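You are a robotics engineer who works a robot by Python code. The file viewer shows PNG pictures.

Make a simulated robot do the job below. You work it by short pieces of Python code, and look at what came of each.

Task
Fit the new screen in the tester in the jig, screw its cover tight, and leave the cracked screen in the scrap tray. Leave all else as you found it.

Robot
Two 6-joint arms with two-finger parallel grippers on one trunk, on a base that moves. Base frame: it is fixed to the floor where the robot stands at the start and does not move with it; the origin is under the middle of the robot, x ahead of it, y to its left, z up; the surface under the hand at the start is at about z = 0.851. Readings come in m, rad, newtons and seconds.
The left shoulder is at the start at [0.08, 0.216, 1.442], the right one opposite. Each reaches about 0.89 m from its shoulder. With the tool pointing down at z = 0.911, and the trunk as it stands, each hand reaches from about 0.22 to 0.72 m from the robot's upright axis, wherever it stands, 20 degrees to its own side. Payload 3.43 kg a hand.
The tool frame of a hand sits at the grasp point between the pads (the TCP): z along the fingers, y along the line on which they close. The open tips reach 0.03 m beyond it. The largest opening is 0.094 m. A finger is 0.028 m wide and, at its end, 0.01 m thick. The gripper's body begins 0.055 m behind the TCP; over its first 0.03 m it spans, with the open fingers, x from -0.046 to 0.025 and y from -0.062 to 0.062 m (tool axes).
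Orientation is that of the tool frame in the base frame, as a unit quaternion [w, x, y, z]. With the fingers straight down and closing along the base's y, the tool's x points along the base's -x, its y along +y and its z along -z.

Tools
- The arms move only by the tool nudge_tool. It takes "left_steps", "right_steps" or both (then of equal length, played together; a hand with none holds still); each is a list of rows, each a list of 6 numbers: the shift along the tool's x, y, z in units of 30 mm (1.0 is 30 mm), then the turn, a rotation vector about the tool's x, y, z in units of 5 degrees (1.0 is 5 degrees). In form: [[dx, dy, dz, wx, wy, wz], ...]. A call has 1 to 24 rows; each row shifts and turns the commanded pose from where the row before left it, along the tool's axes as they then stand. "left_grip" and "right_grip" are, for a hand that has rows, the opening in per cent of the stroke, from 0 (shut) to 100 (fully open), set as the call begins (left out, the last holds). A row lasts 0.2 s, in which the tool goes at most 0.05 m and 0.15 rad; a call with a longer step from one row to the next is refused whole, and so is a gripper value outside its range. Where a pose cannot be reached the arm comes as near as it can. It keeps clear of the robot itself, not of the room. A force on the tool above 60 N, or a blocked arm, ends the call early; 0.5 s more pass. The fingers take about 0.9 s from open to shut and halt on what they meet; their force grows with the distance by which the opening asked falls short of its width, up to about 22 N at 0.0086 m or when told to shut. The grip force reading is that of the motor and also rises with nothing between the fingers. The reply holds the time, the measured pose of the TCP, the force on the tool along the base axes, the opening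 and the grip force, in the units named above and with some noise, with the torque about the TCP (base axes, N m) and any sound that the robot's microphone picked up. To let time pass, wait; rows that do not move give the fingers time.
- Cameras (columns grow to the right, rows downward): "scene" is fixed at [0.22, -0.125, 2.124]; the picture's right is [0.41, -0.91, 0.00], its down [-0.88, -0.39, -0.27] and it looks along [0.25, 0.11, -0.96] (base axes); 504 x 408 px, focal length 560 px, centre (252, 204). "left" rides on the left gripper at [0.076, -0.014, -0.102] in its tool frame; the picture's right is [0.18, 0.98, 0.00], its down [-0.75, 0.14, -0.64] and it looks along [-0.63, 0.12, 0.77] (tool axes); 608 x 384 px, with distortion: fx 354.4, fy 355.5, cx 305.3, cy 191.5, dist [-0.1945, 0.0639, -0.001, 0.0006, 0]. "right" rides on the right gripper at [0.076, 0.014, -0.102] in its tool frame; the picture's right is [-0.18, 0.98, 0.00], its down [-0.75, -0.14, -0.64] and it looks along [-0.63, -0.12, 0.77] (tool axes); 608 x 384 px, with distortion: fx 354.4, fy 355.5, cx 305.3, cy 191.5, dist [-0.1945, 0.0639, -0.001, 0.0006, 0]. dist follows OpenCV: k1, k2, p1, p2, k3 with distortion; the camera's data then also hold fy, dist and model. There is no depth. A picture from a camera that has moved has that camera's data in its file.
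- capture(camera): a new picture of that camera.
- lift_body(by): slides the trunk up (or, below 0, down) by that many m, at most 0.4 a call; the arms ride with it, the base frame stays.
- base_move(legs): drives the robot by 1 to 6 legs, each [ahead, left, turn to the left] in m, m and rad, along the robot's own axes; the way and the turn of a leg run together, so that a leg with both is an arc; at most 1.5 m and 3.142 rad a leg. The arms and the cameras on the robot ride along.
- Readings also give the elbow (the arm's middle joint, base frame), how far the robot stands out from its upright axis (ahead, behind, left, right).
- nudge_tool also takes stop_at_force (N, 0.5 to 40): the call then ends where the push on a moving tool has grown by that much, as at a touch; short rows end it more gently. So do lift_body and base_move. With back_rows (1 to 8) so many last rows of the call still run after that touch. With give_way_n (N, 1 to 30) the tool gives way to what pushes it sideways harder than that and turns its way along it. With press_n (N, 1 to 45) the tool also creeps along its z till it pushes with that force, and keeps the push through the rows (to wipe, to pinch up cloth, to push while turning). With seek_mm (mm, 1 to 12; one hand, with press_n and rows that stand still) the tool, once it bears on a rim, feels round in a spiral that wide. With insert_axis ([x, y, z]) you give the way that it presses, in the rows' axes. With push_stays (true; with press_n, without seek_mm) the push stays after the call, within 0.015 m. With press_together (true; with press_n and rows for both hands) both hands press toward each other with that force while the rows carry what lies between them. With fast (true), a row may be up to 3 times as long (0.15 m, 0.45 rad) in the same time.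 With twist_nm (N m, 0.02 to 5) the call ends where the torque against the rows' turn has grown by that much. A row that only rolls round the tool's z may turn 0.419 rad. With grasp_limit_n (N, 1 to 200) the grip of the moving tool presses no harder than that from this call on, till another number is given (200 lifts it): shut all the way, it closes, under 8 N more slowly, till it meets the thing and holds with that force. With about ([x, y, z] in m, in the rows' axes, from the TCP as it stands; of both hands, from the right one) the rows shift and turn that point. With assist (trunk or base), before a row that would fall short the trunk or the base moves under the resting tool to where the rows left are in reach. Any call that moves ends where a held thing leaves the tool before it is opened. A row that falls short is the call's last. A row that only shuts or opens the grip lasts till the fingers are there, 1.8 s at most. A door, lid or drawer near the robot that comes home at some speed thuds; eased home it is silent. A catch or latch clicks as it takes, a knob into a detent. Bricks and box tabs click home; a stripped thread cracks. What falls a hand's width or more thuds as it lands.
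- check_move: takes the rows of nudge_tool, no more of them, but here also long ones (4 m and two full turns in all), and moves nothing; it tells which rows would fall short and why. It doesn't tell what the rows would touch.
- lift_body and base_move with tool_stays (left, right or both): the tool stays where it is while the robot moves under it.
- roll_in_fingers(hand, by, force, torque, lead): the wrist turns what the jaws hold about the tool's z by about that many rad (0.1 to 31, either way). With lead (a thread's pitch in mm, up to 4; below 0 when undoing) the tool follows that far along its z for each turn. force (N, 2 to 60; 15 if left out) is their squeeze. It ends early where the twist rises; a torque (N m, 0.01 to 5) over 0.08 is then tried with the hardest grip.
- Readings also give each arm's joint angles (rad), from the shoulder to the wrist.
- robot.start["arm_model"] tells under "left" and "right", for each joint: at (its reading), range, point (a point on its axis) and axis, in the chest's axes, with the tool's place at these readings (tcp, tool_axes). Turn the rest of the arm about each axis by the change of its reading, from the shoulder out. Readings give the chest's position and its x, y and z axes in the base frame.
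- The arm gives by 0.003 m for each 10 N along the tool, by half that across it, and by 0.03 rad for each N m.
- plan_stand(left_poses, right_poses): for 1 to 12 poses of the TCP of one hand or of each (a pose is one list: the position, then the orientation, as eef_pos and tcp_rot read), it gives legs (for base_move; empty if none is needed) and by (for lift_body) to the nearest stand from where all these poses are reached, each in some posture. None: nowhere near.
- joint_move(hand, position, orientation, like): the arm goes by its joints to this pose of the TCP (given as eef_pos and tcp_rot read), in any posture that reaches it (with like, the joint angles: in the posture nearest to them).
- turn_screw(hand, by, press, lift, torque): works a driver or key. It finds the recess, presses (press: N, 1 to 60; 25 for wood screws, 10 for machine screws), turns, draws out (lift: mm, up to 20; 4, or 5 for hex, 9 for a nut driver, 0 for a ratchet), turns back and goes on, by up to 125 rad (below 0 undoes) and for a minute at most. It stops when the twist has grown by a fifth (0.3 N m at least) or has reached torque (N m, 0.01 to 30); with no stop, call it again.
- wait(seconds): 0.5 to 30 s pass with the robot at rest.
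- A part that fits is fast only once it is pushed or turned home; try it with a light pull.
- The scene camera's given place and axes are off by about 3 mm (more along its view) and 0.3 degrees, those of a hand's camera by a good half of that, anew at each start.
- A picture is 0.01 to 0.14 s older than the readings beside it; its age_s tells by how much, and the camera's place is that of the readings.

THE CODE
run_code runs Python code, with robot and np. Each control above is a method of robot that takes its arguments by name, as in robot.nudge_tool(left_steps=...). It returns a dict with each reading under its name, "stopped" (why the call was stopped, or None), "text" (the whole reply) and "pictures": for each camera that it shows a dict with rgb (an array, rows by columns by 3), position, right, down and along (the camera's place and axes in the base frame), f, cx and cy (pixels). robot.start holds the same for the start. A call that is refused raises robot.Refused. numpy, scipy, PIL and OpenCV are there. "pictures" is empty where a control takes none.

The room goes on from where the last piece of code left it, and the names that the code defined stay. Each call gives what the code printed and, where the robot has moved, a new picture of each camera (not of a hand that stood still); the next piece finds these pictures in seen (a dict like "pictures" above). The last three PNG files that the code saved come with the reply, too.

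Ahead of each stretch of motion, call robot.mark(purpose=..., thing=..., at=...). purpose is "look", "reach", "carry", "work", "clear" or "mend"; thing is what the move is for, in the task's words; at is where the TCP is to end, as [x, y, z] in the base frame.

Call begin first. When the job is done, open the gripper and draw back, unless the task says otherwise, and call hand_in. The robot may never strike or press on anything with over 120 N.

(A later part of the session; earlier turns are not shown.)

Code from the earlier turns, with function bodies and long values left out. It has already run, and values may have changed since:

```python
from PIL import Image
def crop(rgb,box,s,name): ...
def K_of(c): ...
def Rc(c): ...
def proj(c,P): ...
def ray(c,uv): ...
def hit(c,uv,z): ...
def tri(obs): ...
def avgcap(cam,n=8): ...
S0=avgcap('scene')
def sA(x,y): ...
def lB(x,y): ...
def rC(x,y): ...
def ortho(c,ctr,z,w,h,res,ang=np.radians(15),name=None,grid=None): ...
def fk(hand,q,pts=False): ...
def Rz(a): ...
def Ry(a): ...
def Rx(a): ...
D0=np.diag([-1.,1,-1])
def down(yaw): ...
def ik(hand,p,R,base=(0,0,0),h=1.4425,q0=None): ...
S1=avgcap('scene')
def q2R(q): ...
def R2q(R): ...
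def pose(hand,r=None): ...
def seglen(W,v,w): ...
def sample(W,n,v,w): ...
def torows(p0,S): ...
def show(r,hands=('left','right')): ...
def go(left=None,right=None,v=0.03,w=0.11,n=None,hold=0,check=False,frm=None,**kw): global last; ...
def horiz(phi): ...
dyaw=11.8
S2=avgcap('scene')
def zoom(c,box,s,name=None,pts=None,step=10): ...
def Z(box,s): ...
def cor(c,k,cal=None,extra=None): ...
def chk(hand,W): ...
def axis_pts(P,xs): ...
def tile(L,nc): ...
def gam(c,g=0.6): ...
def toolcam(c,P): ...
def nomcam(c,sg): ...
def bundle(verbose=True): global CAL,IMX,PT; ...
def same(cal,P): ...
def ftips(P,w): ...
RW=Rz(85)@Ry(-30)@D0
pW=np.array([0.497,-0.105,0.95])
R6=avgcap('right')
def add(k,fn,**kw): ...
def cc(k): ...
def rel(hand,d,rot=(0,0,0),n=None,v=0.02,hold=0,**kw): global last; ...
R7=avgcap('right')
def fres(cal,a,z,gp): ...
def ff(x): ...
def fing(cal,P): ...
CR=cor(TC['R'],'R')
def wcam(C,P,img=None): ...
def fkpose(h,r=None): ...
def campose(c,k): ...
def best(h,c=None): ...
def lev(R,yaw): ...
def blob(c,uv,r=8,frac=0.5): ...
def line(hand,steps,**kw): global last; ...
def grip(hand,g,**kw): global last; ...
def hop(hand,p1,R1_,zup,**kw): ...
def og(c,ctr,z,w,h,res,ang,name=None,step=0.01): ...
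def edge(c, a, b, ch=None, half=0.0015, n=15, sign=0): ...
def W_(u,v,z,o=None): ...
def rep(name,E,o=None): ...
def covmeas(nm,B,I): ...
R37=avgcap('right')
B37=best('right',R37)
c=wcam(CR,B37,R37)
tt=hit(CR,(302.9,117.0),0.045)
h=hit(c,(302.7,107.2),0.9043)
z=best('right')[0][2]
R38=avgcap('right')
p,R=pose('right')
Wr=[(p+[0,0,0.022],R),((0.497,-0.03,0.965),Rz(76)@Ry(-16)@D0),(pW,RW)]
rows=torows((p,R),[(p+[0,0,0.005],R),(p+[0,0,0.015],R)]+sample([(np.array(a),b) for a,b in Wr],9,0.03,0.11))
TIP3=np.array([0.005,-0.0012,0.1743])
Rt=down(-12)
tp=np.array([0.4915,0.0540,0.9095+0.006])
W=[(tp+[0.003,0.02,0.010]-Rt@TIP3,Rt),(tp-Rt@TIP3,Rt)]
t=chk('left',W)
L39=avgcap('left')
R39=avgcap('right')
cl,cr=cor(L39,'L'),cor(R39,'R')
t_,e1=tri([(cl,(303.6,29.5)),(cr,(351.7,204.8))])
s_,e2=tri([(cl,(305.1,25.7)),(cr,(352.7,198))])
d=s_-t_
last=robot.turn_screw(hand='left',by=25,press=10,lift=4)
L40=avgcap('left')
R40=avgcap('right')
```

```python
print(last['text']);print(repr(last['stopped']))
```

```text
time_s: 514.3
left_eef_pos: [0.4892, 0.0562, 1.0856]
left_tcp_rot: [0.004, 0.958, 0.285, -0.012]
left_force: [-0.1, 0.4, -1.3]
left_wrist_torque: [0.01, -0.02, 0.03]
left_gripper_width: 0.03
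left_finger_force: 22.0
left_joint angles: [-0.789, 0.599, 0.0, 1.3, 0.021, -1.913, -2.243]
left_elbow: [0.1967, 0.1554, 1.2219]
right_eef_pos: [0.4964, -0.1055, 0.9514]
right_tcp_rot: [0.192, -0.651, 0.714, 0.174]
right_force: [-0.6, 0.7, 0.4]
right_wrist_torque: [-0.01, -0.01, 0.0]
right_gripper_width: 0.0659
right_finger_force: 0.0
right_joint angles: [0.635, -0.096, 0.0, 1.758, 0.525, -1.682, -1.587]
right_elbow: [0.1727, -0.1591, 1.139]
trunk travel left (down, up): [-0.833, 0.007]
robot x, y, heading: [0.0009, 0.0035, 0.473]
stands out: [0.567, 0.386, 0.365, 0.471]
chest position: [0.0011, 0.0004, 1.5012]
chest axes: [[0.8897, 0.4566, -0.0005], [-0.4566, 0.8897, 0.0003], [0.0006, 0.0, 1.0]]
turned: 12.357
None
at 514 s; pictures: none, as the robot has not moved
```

```python
last=robot.turn_screw(hand='left',by=12,press=10,lift=4);show(last);print({k:v for k,v in last.items() if k not in robot.start})
L41=avgcap('left');R41=avgcap('right')
Image.fromarray(tile([zoom(L41,(280,0,340,60),10),zoom(R41,(325,175,385,235),10)],2)).save('a.png')
```

```text
t 523.1 stopped: the twist has grown
left [0.4913 0.054  1.0807] x [-0.345  0.938 -0.026] z [ 0.01  -0.024 -1.   ] F [-0.5, 0.3, 1.2] T [0.05, 0.06, -0.03] w 0.03 gf 21.9
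right [ 0.4965 -0.1056  0.9514] x [-0.079 -0.862 -0.5  ] z [ 0.048  0.498 -0.866] F [0.9, 0.0, -0.2] T [-0.02, -0.01, 0.0] w 0.0659 gf 0.0
  > turned: 1.71
  > stopped: the twist has grown
{'turned': 1.71}
at 523 s; pictures: scene, left, a.png
```

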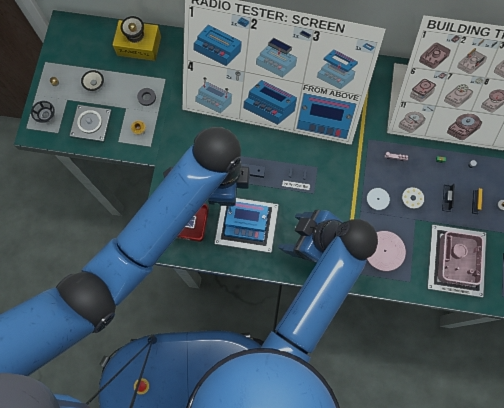

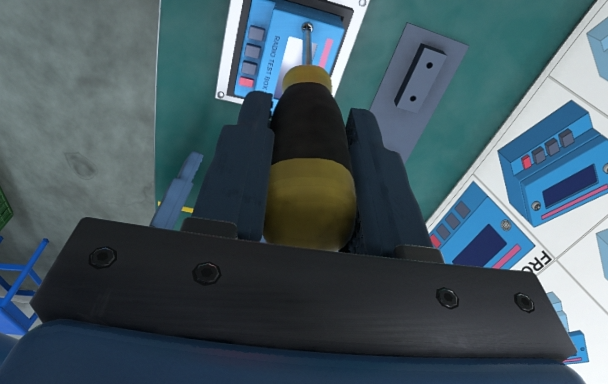

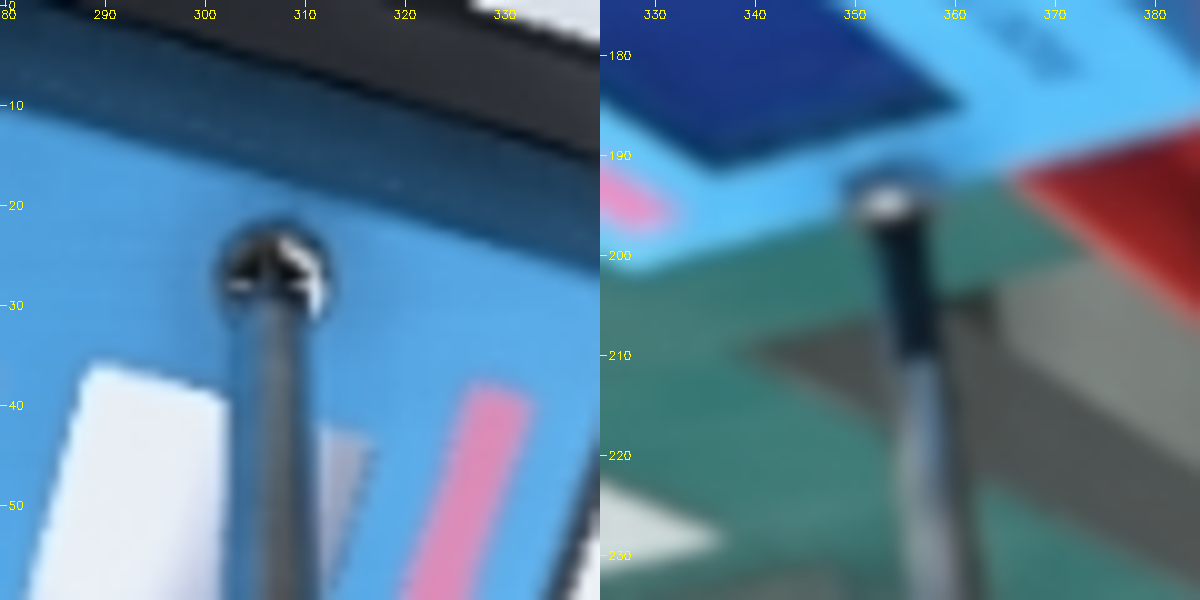

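```python
def snug(target=0.5,maxdeg=30,step=3):
    global last
    tot=0;y0=None;log=[]
    while tot<maxdeg:
        p,R=pose('left');w=R.T@np.array([0,0,-1.])*step/5/2
        if y0 is None: y0=np.degrees(np.arctan2(-R[1,0],-R[0,0]))
        rows=([[0]*6]*3 if tot==0 else [])+[[0,0,0]+[float(x) for x in w]]*2
        last=robot.nudge_tool(left_steps=rows,press_n=12,push_stays=True,twist_nm=0.4);tot+=step
        p,R=pose('left');y=np.degrees(np.arctan2(-R[1,0],-R[0,0]));T=last['left_wrist_torque'][2]
        print(tot,round((y0-y+180)%360-180,1),p,last['left_force'],last['left_wrist_torque'],last['left_gripper_width'],last['stopped'],[l for l in last['text'].split('\n') if 'sound' in l or 'hear' in l or 'crack' in l])
        if abs(T)>=target-0.04 or last['stopped'] or (log and abs(T)<max(log)-0.12): break
        log.append(abs(T))
snug()
L42=avgcap('left');R42=avgcap('right')
Image.fromarray(tile([zoom(L42,(280,0,340,60),10),zoom(R42,(325,175,385,235),10)],2)).save('a.png')
```

```text
3 2.8 [0.4916 0.054  1.0805] [-0.9, 0.9, 10.3] [0.09, 0.13, 0.02] 0.03 None []
6 6.1 [0.4906 0.0545 1.0813] [-1.3, 1.2, 11.4] [0.06, 0.13, 0.05] 0.03 None []
9 8.3 [0.4906 0.0531 1.0799] [-0.6, 0.0, 10.1] [0.01, 0.08, 0.36] 0.0301 None []
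12 11.6 [0.4907 0.0528 1.0798] [-0.3, -0.1, 12.1] [-0.02, 0.08, 0.41] 0.03 None []
15 14.2 [0.492  0.0539 1.0802] [0.3, 0.3, 10.6] [0.01, 0.03, 0.4] 0.03 None []
18 17.4 [0.4928 0.0546 1.079 ] [-0.9, -0.8, 10.4] [-0.12, 0.08, 0.42] 0.03 None []
21 20.2 [0.492  0.0543 1.0806] [-0.5, -0.4, 10.7] [-0.06, 0.06, 0.41] 0.03 None []
24 23.4 [0.492  0.0538 1.0806] [0.1, -0.2, 10.9] [-0.08, 0.05, 0.46] 0.03 None []
at 530 s; pictures: scene, left, a.png
```

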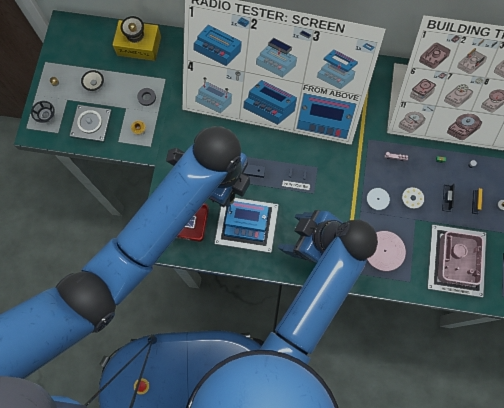

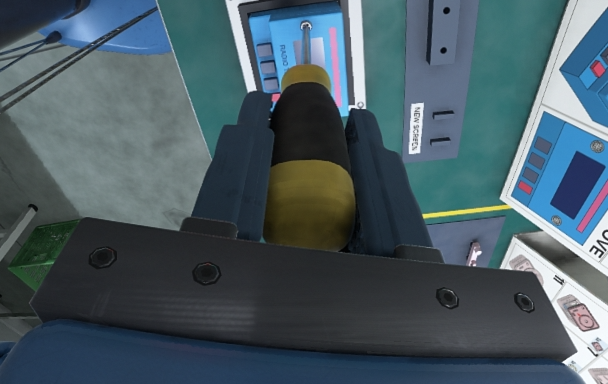

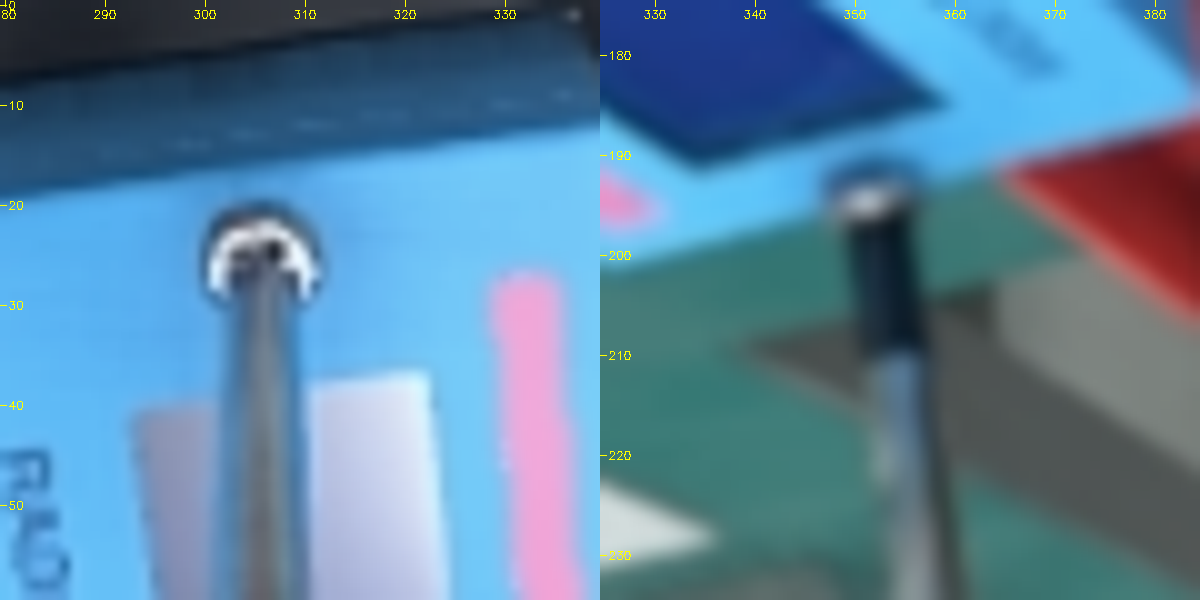

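```python
p,R=pose('left');B=best('left',L42)
TIP4=np.array([0.0052,0.0003,0.1737]);Rt=down(-12);tp=np.array([0.5118,-0.0190,0.9097+0.0055])
R1_=Rz(2)@R
up=[(p+[0,0,0.003],R1_),(p+[0,0,0.008],R1_),(p+[0,0,0.016],R1_)]
W=[up[-1],(tp+[0,0,0.007]-Rt@TIP4,Rt)]
rows=torows((p,R),up+sample(W,12,0.03,0.13))
t=robot.check_move(left_steps=rows)['text'];assert t.startswith('every'),t
robot.mark(purpose="reach",thing="right cover screw",at=list(tp-Rt@TIP4))
last=robot.nudge_tool(left_steps=rows);show(last,('left',));print(pose('left')[0]-W[-1][0])
L43=avgcap('left');R43=avgcap('right')
Image.fromarray(tile([zoom(L43,(280,0,340,60),10),zoom(R43,(280,145,340,205),10),zoom(R43,(325,175,385,235),10),zoom(R7,(325,175,385,235),10)],2)).save('a.png')
```

```text
t 533.2 stopped: None
left [ 0.5158 -0.0205  1.0904] x [-0.975  0.223  0.004] z [-0.004  0.004 -1.   ] F [0.6, -0.3, -1.3] T [-0.01, -0.01, 0.0] w 0.0299 gf 21.9
  > left joints allow a turn about the tool's z of: [3.142, -2.793]
[-0.001  -0.0001 -0.0055]
at 533 s; pictures: scene, left, a.png
```

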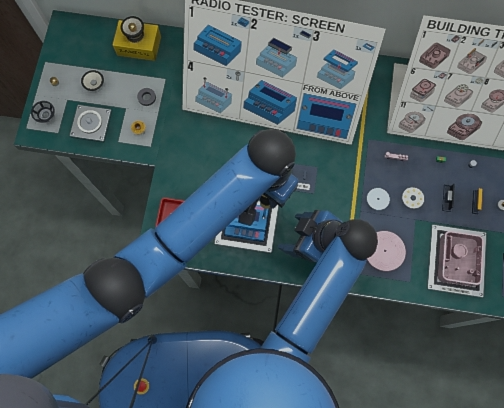

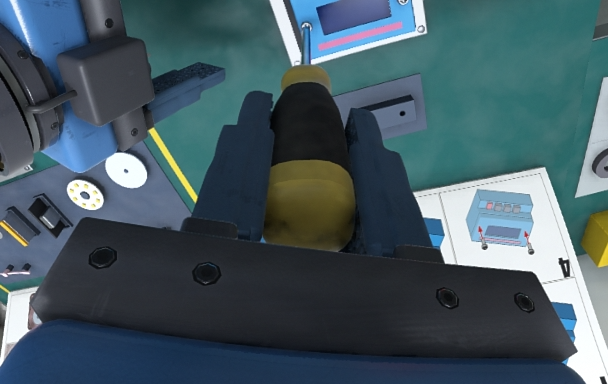

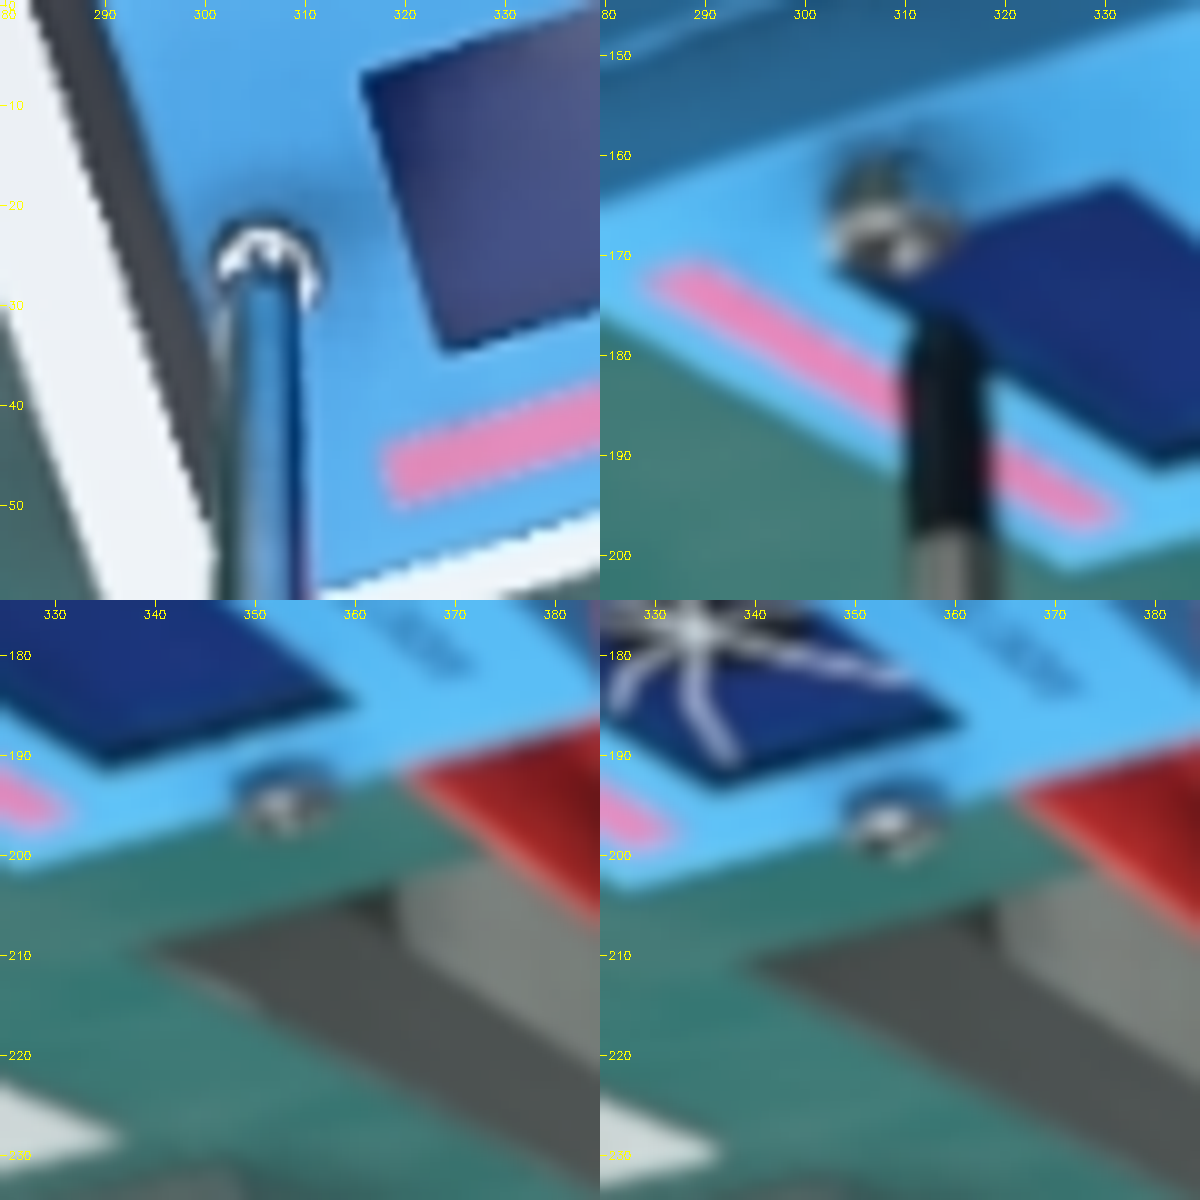

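```python
cl,cr=cor(L43,'L'),cor(R43,'R')
t_,e1=tri([(cl,(305.9,25.5)),(cr,(313.3,174.5))]);s_,e2=tri([(cl,(306.3,27)),(cr,(309,169))]);print(t_,e1,s_,e2,s_-t_)
d=s_-t_;d[2]=0.0005
assert np.linalg.norm(d)<0.004
rel('left',d)
robot.mark(purpose="work",thing="right cover screw",at=list(pose('left')[0]))
last=robot.turn_screw(hand='left',by=25,press=10,lift=4);show(last);print({k:v for k,v in last.items() if k not in robot.start})
L44=avgcap('left');R44=avgcap('right')
Image.fromarray(tile([zoom(L44,(280,0,340,60),10),zoom(R44,(280,145,340,205),10)],2)).save('a.png')
```

```text
[ 0.509  -0.0196  0.9154] [array([ 0. , -0.6]), array([-0.6,  0.2])] [ 0.5113 -0.0193  0.911 ] [array([ 0. , -0.4]), array([-0.5,  0.2])] [ 0.0023  0.0003 -0.0044]
t 534.0 stopped: None
left [ 0.518  -0.021   1.0899] x [-0.974  0.224  0.004] z [-0.004  0.004 -1.   ] F [0.1, 0.0, -0.1] T [-0.02, -0.03, 0.0] w 0.0299 gf 22.0
  > left joints allow a turn about the tool's z of: [3.142, -2.793]
t 595.0 stopped: the twist has grown
left [ 0.5126 -0.0182  1.0795] x [ 0.619  0.784 -0.038] z [-0.024 -0.029 -0.999] F [-0.3, -0.5, 0.9] T [0.01, 0.02, 0.02] w 0.0299 gf 21.8
right [ 0.4967 -0.1045  0.9509] x [-0.079 -0.862 -0.5  ] z [ 0.048  0.498 -0.866] F [-0.1, -0.9, -0.7] T [0.02, -0.03, -0.02] w 0.0659 gf 0.1
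  > turned: 14.015
  > stopped: the twist has grown
{'turned': 14.015}
at 595 s; pictures: scene, left, a.png
```

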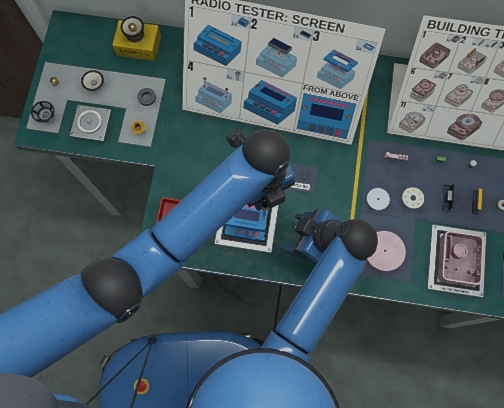

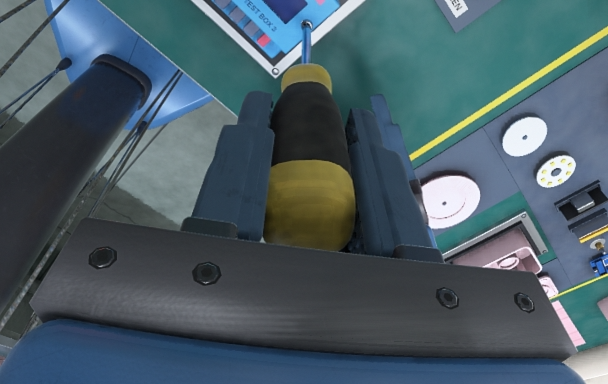

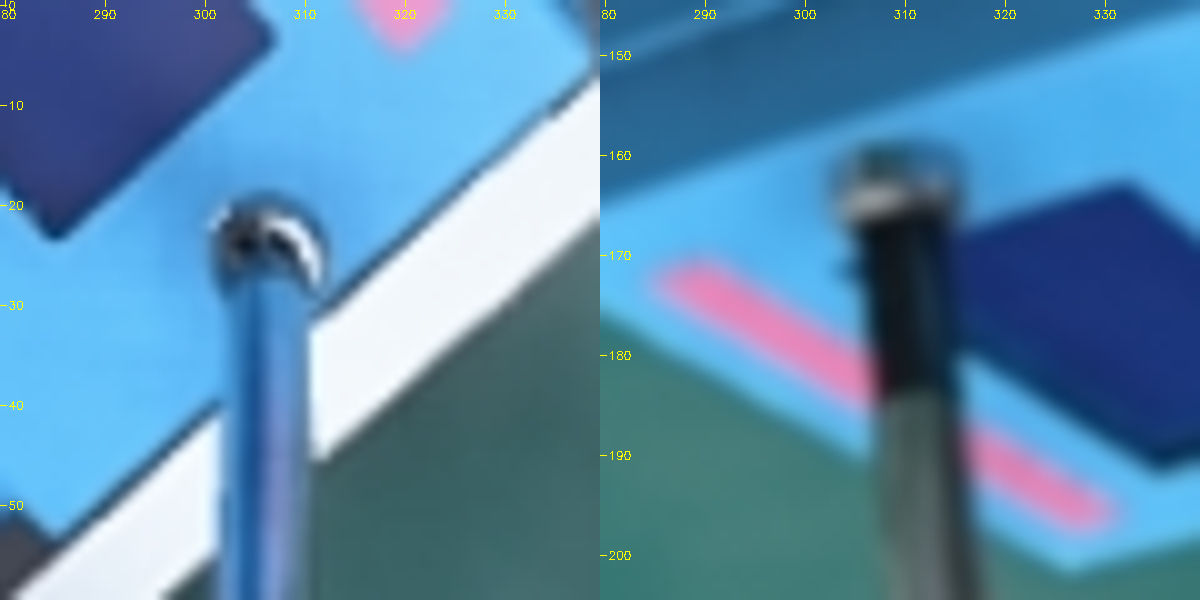

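```python
p,R=pose('left');w=R.T@np.array([0,0,-1.])*2/5
last=robot.nudge_tool(left_steps=[[0]*6]*4+[[0,0,0]+[float(x) for x in w]]*12,press_n=12,push_stays=True,twist_nm=0.52);show(last,('left',))
```

```text
t 599.4 stopped: None
left [ 0.5127 -0.0187  1.0794] x [ 0.875  0.482 -0.033] z [-0.029 -0.016 -0.999] F [-0.1, -0.7, 11.2] T [0.01, 0.05, 0.48] w 0.0301 gf 21.4
  > left joints allow a turn about the tool's z of: [0.698, -5.236]
at 599 s; pictures: scene, left
```

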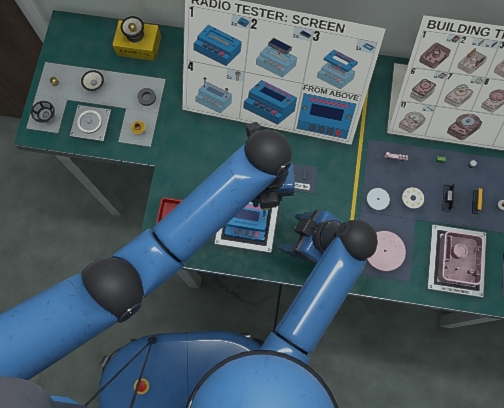

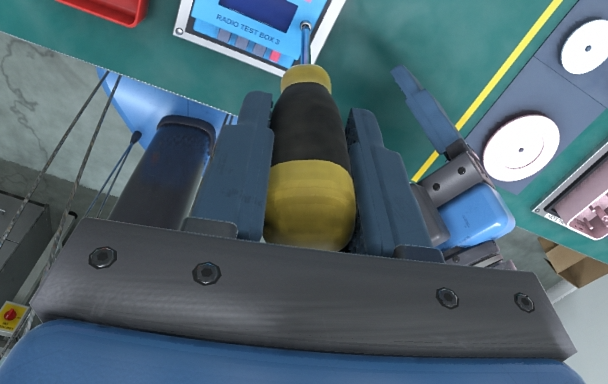

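```python
p,R=pose('left');R1_=Rz(2)@R
Rt=down(-12)@Ry(-1.5);print(Rt@np.array([0.0045,0,0.1737]))
pt=np.array([0.5258,-0.044,1.094])
up=[(p+[0,0,0.0],R1_),(p+[0,0,0.006],R1_),(p+[0,0,0.013],R1_)]
rows=torows((p-[0,0,0.005],R),up+sample([up[-1],(pt,Rt)],20,0.03,0.13))
t=robot.check_move(left_steps=rows)['text'];assert t.startswith('every'),t
robot.mark(purpose="carry",thing="screwdriver",at=list(pt))
last=robot.nudge_tool(left_steps=rows);show(last,('left',));print(best('left')[0]-pt)
L45=avgcap('left');R45=avgcap('right');B45=best('left',L45)
Image.fromarray(tile([zoom(R45,(255,110,400,225),7),zoom(R6,(255,110,400,225),7)],1)).save('a.png')
```

```text
[ 0.     -0.     -0.1738]
t 604.4 stopped: None
left [ 0.5256 -0.0427  1.0942] x [-0.974  0.225 -0.023] z [ 0.021 -0.012 -1.   ] F [-0.3, -0.3, -1.0] T [-0.02, 0.03, -0.03] w 0.0296 gf 21.5
  > left joints allow a turn about the tool's z of: [3.142, -2.618]
[-0.0007  0.0002 -0.0006]
at 604 s; pictures: scene, left, a.png
```

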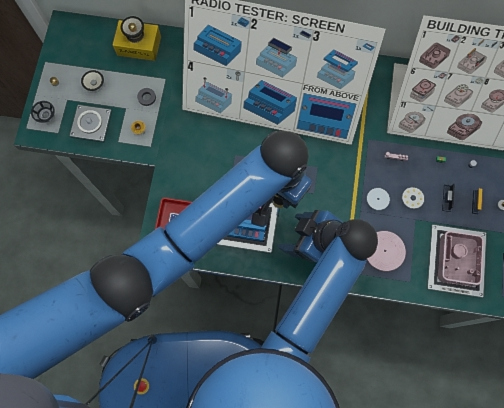

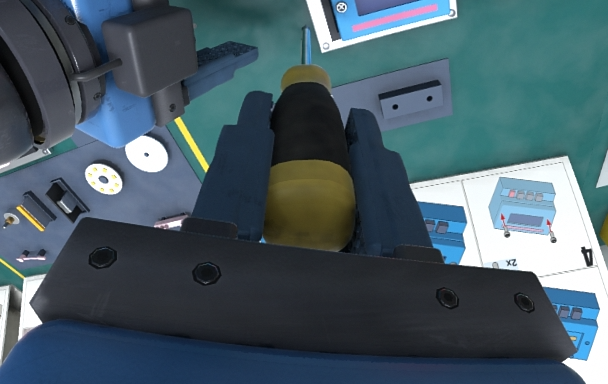

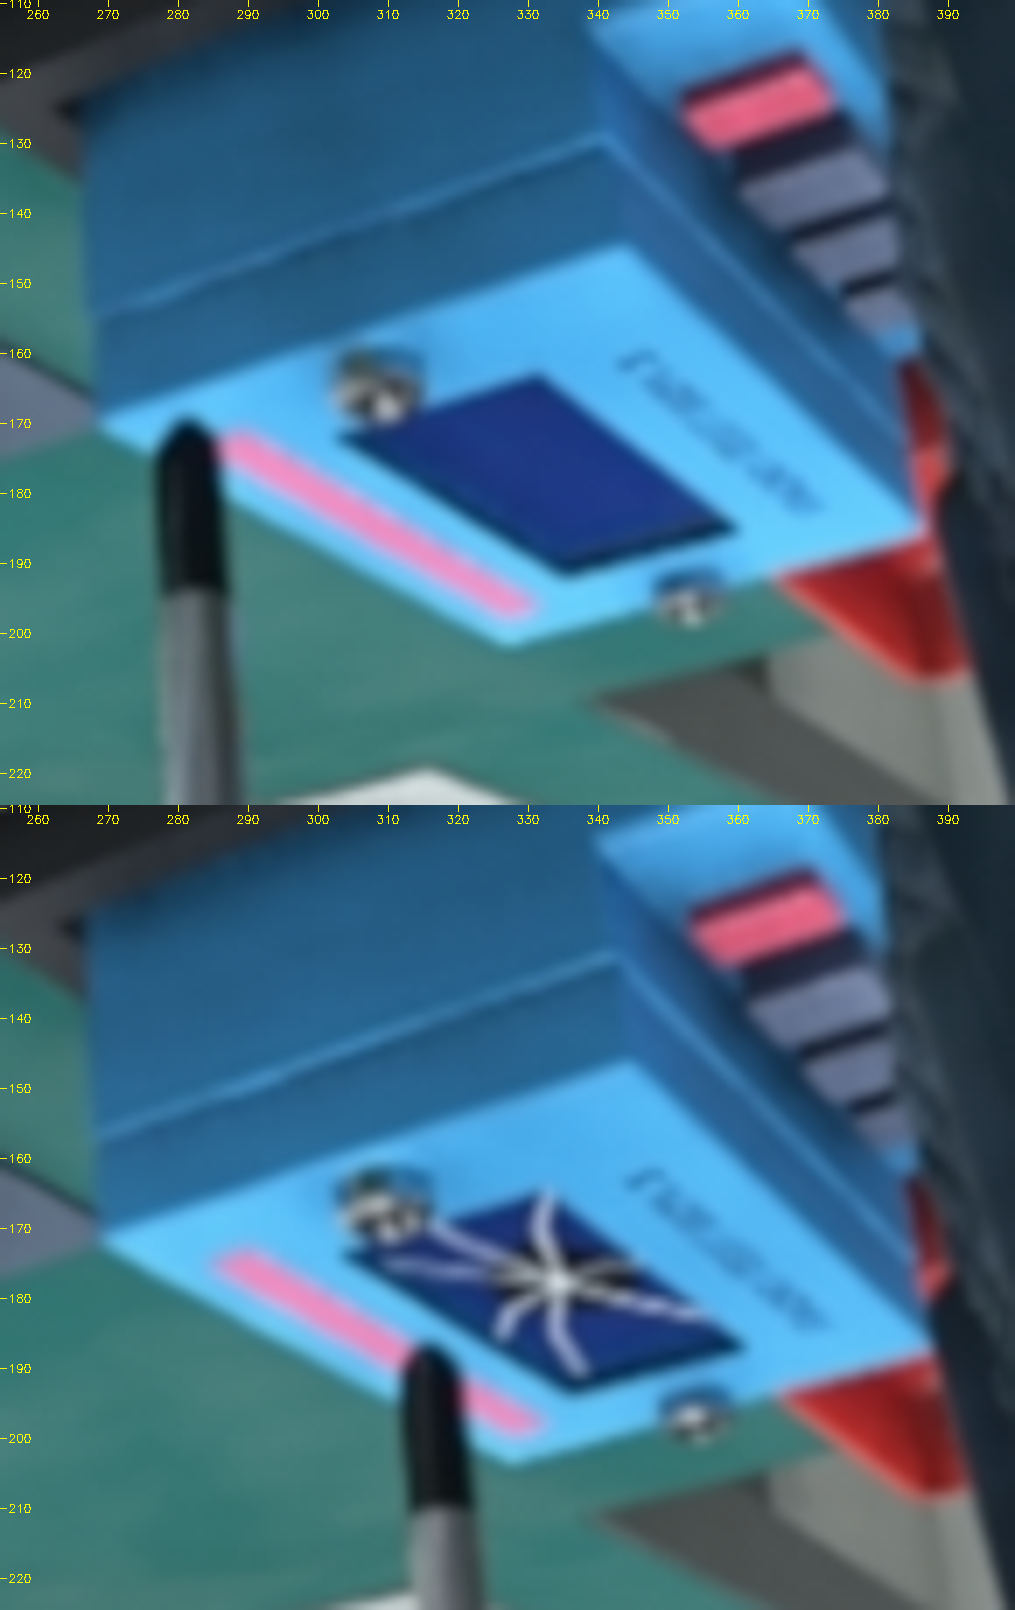

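```python
t_,e1=tri([(cor(L45,'L'),(306,25.5)),(cor(R45,'R'),(281.3,169))]);print(t_,e1)
top=B45[0]+B45[1]@np.array([0.0005,0,0]);ax=top+(t_-top)*0.05/0.174;print(ax)
RH=Rz(77.3)@Ry(-85.5)@D0;pH=ax-0.0215*RH[:,2];pH[2]=1.0435;print(pH)
W=[(pH-0.06*Rz(77.3)[:,0]+[0,0,-0.003],RH),(pH,RH)]
t=chk('right',W);assert t.startswith('every'),t
robot.mark(purpose="reach",thing="screwdriver",at=list(pH))
go(right=W,v=0.022)
assert last['stopped'] is None and np.linalg.norm(last['right_force'])<4
```

```text
[ 0.5226 -0.0459  0.919 ] [array([ 0. , -0.1]), array([-0.1,  0. ])]
[ 0.5242 -0.0445  1.0431]
[ 0.5195 -0.0654  1.0435]
t 607.4 stopped: None
right [ 0.5189 -0.0657  1.0455] x [-0.02  -0.079 -0.997] z [ 0.221  0.972 -0.082] F [0.6, 0.5, -1.0] T [0.0, 0.0, -0.02] w 0.0659 gf 0.0
  > right joints allow a turn about the tool's z of: [4.712, -1.222]
  err right [-0.6 -0.3  2. ] [-0.16  0.15 -0.12]
at 607 s; pictures: scene, right
```

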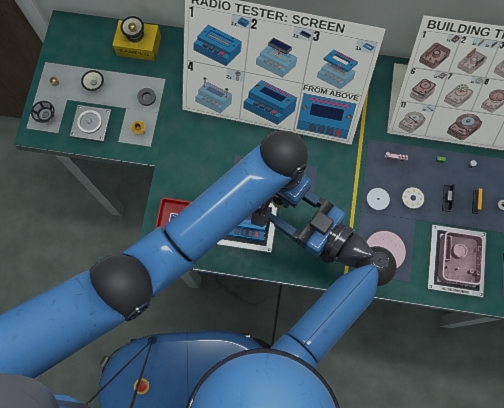

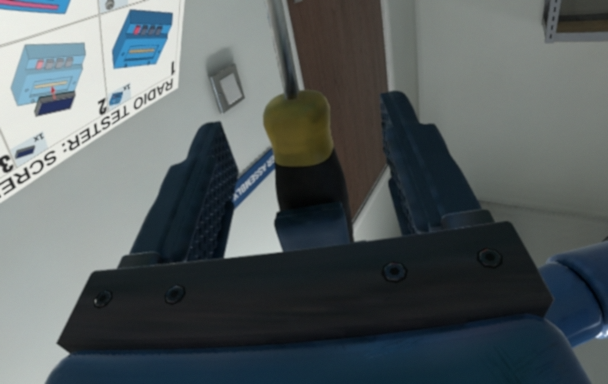

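```python
grip('right',0)
assert 0.026<last['right_gripper_width']<0.032 and last['right_finger_force']>18
p,R=pose('left')
Wl=[(p+[0,0,0.078],R),((0.535,0.0,1.175),down(-8)),((0.55,0.19,1.13),down(10))]
t=chk('left',Wl);assert t.startswith('every'),t
robot.mark(purpose="clear",thing="screwdriver",at=[0.55,0.19,1.13])
grip('left',66)
go(left=Wl,v=0.03)
```

```text
t 608.4 stopped: None
right [ 0.5193 -0.0657  1.0451] x [-0.02  -0.079 -0.997] z [ 0.215  0.973 -0.082] F [1.6, -0.1, 0.4] T [0.01, 0.03, -0.16] w 0.0288 gf 22.3
  > right joints allow a turn about the tool's z of: [4.712, -1.222]
t 609.4 stopped: None
left [ 0.526  -0.046   1.0942] x [-0.975  0.222 -0.026] z [ 0.025 -0.009 -1.   ] F [-0.6, 0.3, 0.6] T [-0.01, 0.03, -0.01] w 0.062 gf 0.2
  > left joints allow a turn about the tool's z of: [3.142, -2.618]
t 612.5 stopped: None
left [0.5492 0.1926 1.1307] x [-0.986 -0.167  0.004] z [-0.004 -0.002 -1.   ] F [0.1, -1.2, 1.0] T [-0.01, 0.02, -0.02] w 0.062 gf 0.1
  > left joints allow a turn about the tool's z of: [3.142, -2.618]
  err left [-0.8  2.6  0.7] [-0.13  0.22 -0.36]
at 612 s; pictures: scene, right, left
```

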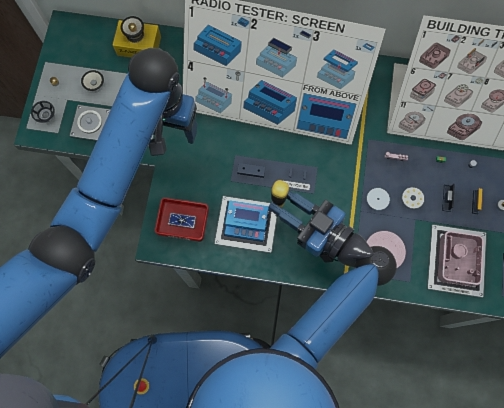

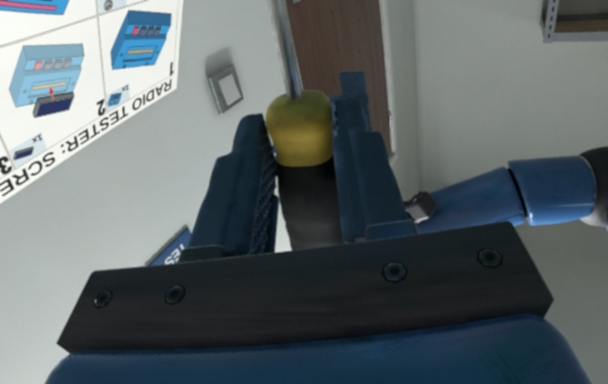

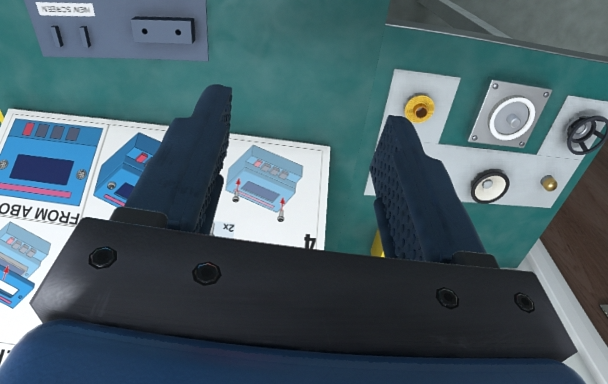

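```python
p,R=pose('right');q=np.array([0.622,-0.1622,0.884])
W=[(p+[0.008,-0.03,0],R),(q+[0,0,0.06],down(dyaw)),(q+[0,0,0.01],down(dyaw))]
S=sample([(p,R)]+W,24,0.03,0.11)
tips=np.array([a+b@np.array([0.125,0,0.031]) for a,b in S]);print(tips[::2])
assert tips[:-4,2].min()>0.875
t=chk('right',W);assert t.startswith('every'),t
robot.mark(purpose="carry",thing="screwdriver",at=list(q))
go(right=W,v=0.03)
assert last['stopped'] is None
line('right',[(0,0,-0.002)]*7,stop_at_force=3)
```

```text
[[ 0.5252 -0.0549  0.9171]
 [ 0.529  -0.0856  0.9109]
 [ 0.5247 -0.1063  0.9009]
 [ 0.5195 -0.1254  0.8941]
 [ 0.5138 -0.1424  0.8903]
 [ 0.5081 -0.157   0.8893]
 [ 0.5031 -0.169   0.8908]
 [ 0.4993 -0.178   0.8943]
 [ 0.497  -0.1842  0.8995]
 [ 0.4969 -0.1874  0.9056]
 [ 0.4992 -0.1879  0.9122]
 [ 0.4996 -0.1878  0.8733]]
t 617.1 stopped: None
right [ 0.6232 -0.1629  0.894 ] x [-0.978 -0.207 -0.004] z [ 0.004 -0.002 -1.   ] F [0.2, 0.0, -0.3] T [-0.02, -0.04, 0.03] w 0.0288 gf 21.9
  > right joints allow a turn about the tool's z of: [3.142, -2.793]
  err right [ 1.2 -0.7  0. ] [-0.09 -0.24  0.13]
t 619.0 stopped: stopped in row 7 (right hand): the force on the tool changed by as much as was asked; the commanded pose now lies on the row's line, as far along as the tool got
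right [ 0.6225 -0.1612  0.8846] x [-0.978 -0.207 -0.006] z [ 0.006 -0.001 -1.   ] F [-0.6, 0.3, 0.9] T [0.0, -0.02, -0.04] w 0.0288 gf 21.6
  > right joints allow a turn about the tool's z of: [3.142, -2.793]
  > stopped in row 7 (right hand): the force on the tool changed by as much as was asked; the commanded pose now lies on the row's line, as far along as the tool got
  best [ 0.623  -0.1615  0.8848]
at 619 s; pictures: scene, right
```

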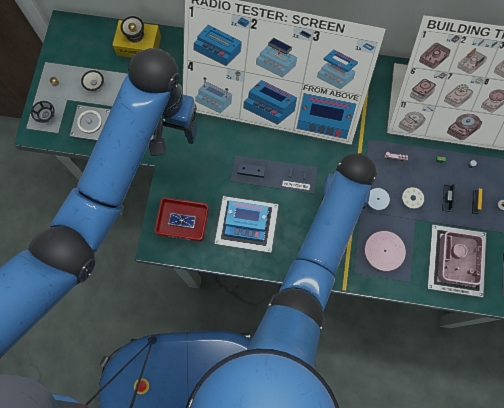

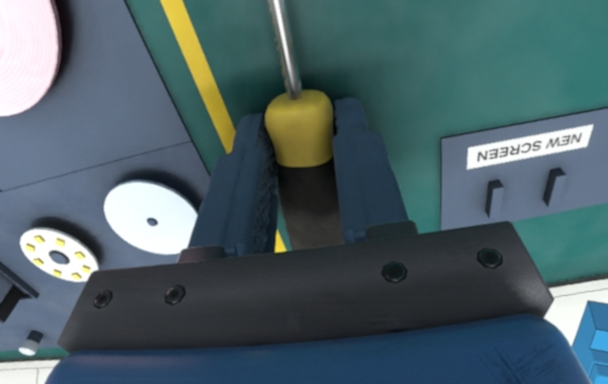

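```python
p,R=pose('right')
W=[(p+[0,0,0.06],R),((0.575,-0.26,1.02),down(dyaw))]
t=chk('right',W);assert t.startswith('every'),t
robot.mark(purpose="clear",thing="screwdriver",at=[0.575,-0.26,1.02])
grip('right',66)
go(right=W,v=0.03)
SF=avgcap('scene')
Image.fromarray(tile([zoom(SF,(140,140,370,270),5,step=50),zoom(S0,(140,140,370,270),5,step=50)],1)).save('a.png')
ref=np.min([np.abs(SF['rgb'].astype(int)-s['rgb']).max(2) for s in (S0,S1,S2)],0)
Image.fromarray(np.clip(ref*4,0,255).astype(np.uint8)).resize((1008,816)).save('b.png')
```

```text
t 619.8 stopped: None
right [ 0.6229 -0.1612  0.8841] x [-0.978 -0.207 -0.006] z [ 0.006 -0.001 -1.   ] F [0.9, -0.6, -0.6] T [0.03, 0.02, 0.03] w 0.062 gf 0.1
  > right joints allow a turn about the tool's z of: [3.142, -2.793]
t 622.0 stopped: None
right [ 0.5746 -0.2601  1.0199] x [-0.98  -0.197  0.002] z [-0.002  0.004 -1.   ] F [0.8, -0.2, 0.3] T [-0.05, 0.0, -0.03] w 0.062 gf 0.0
  > right joints allow a turn about the tool's z of: [3.316, -2.443]
  err right [-0.4 -0.1 -0.1] [ 0.22  0.14 -0.44]
at 622 s; pictures: scene, right, a.png, b.png
```

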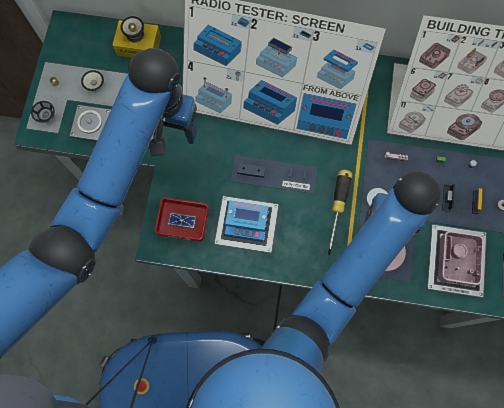

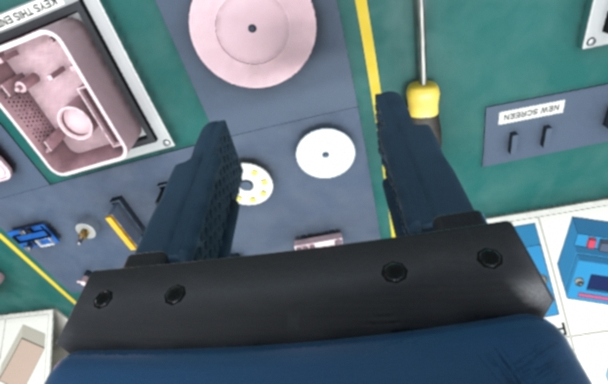

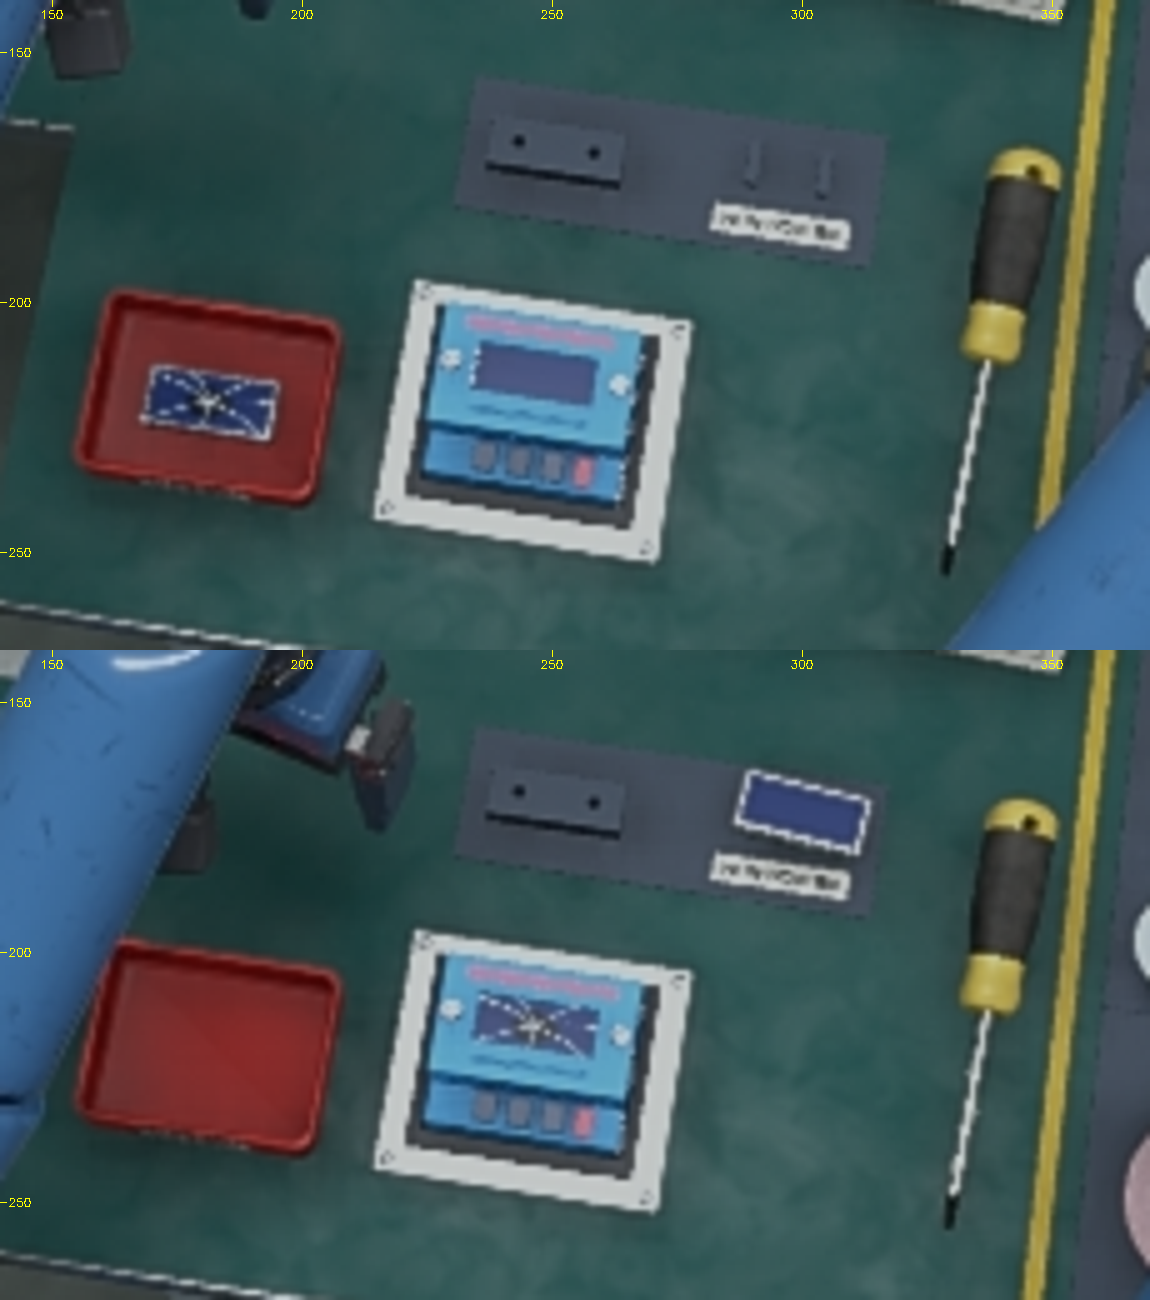

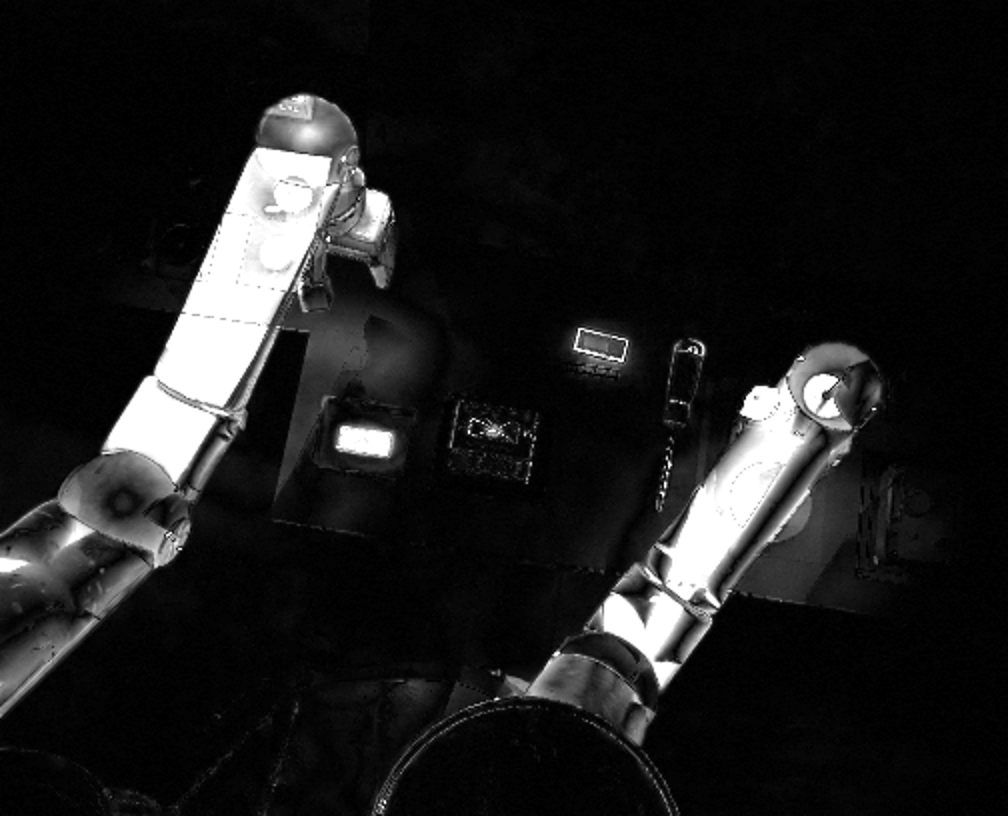

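Request:
hand_in()

```text
Handed in.
```

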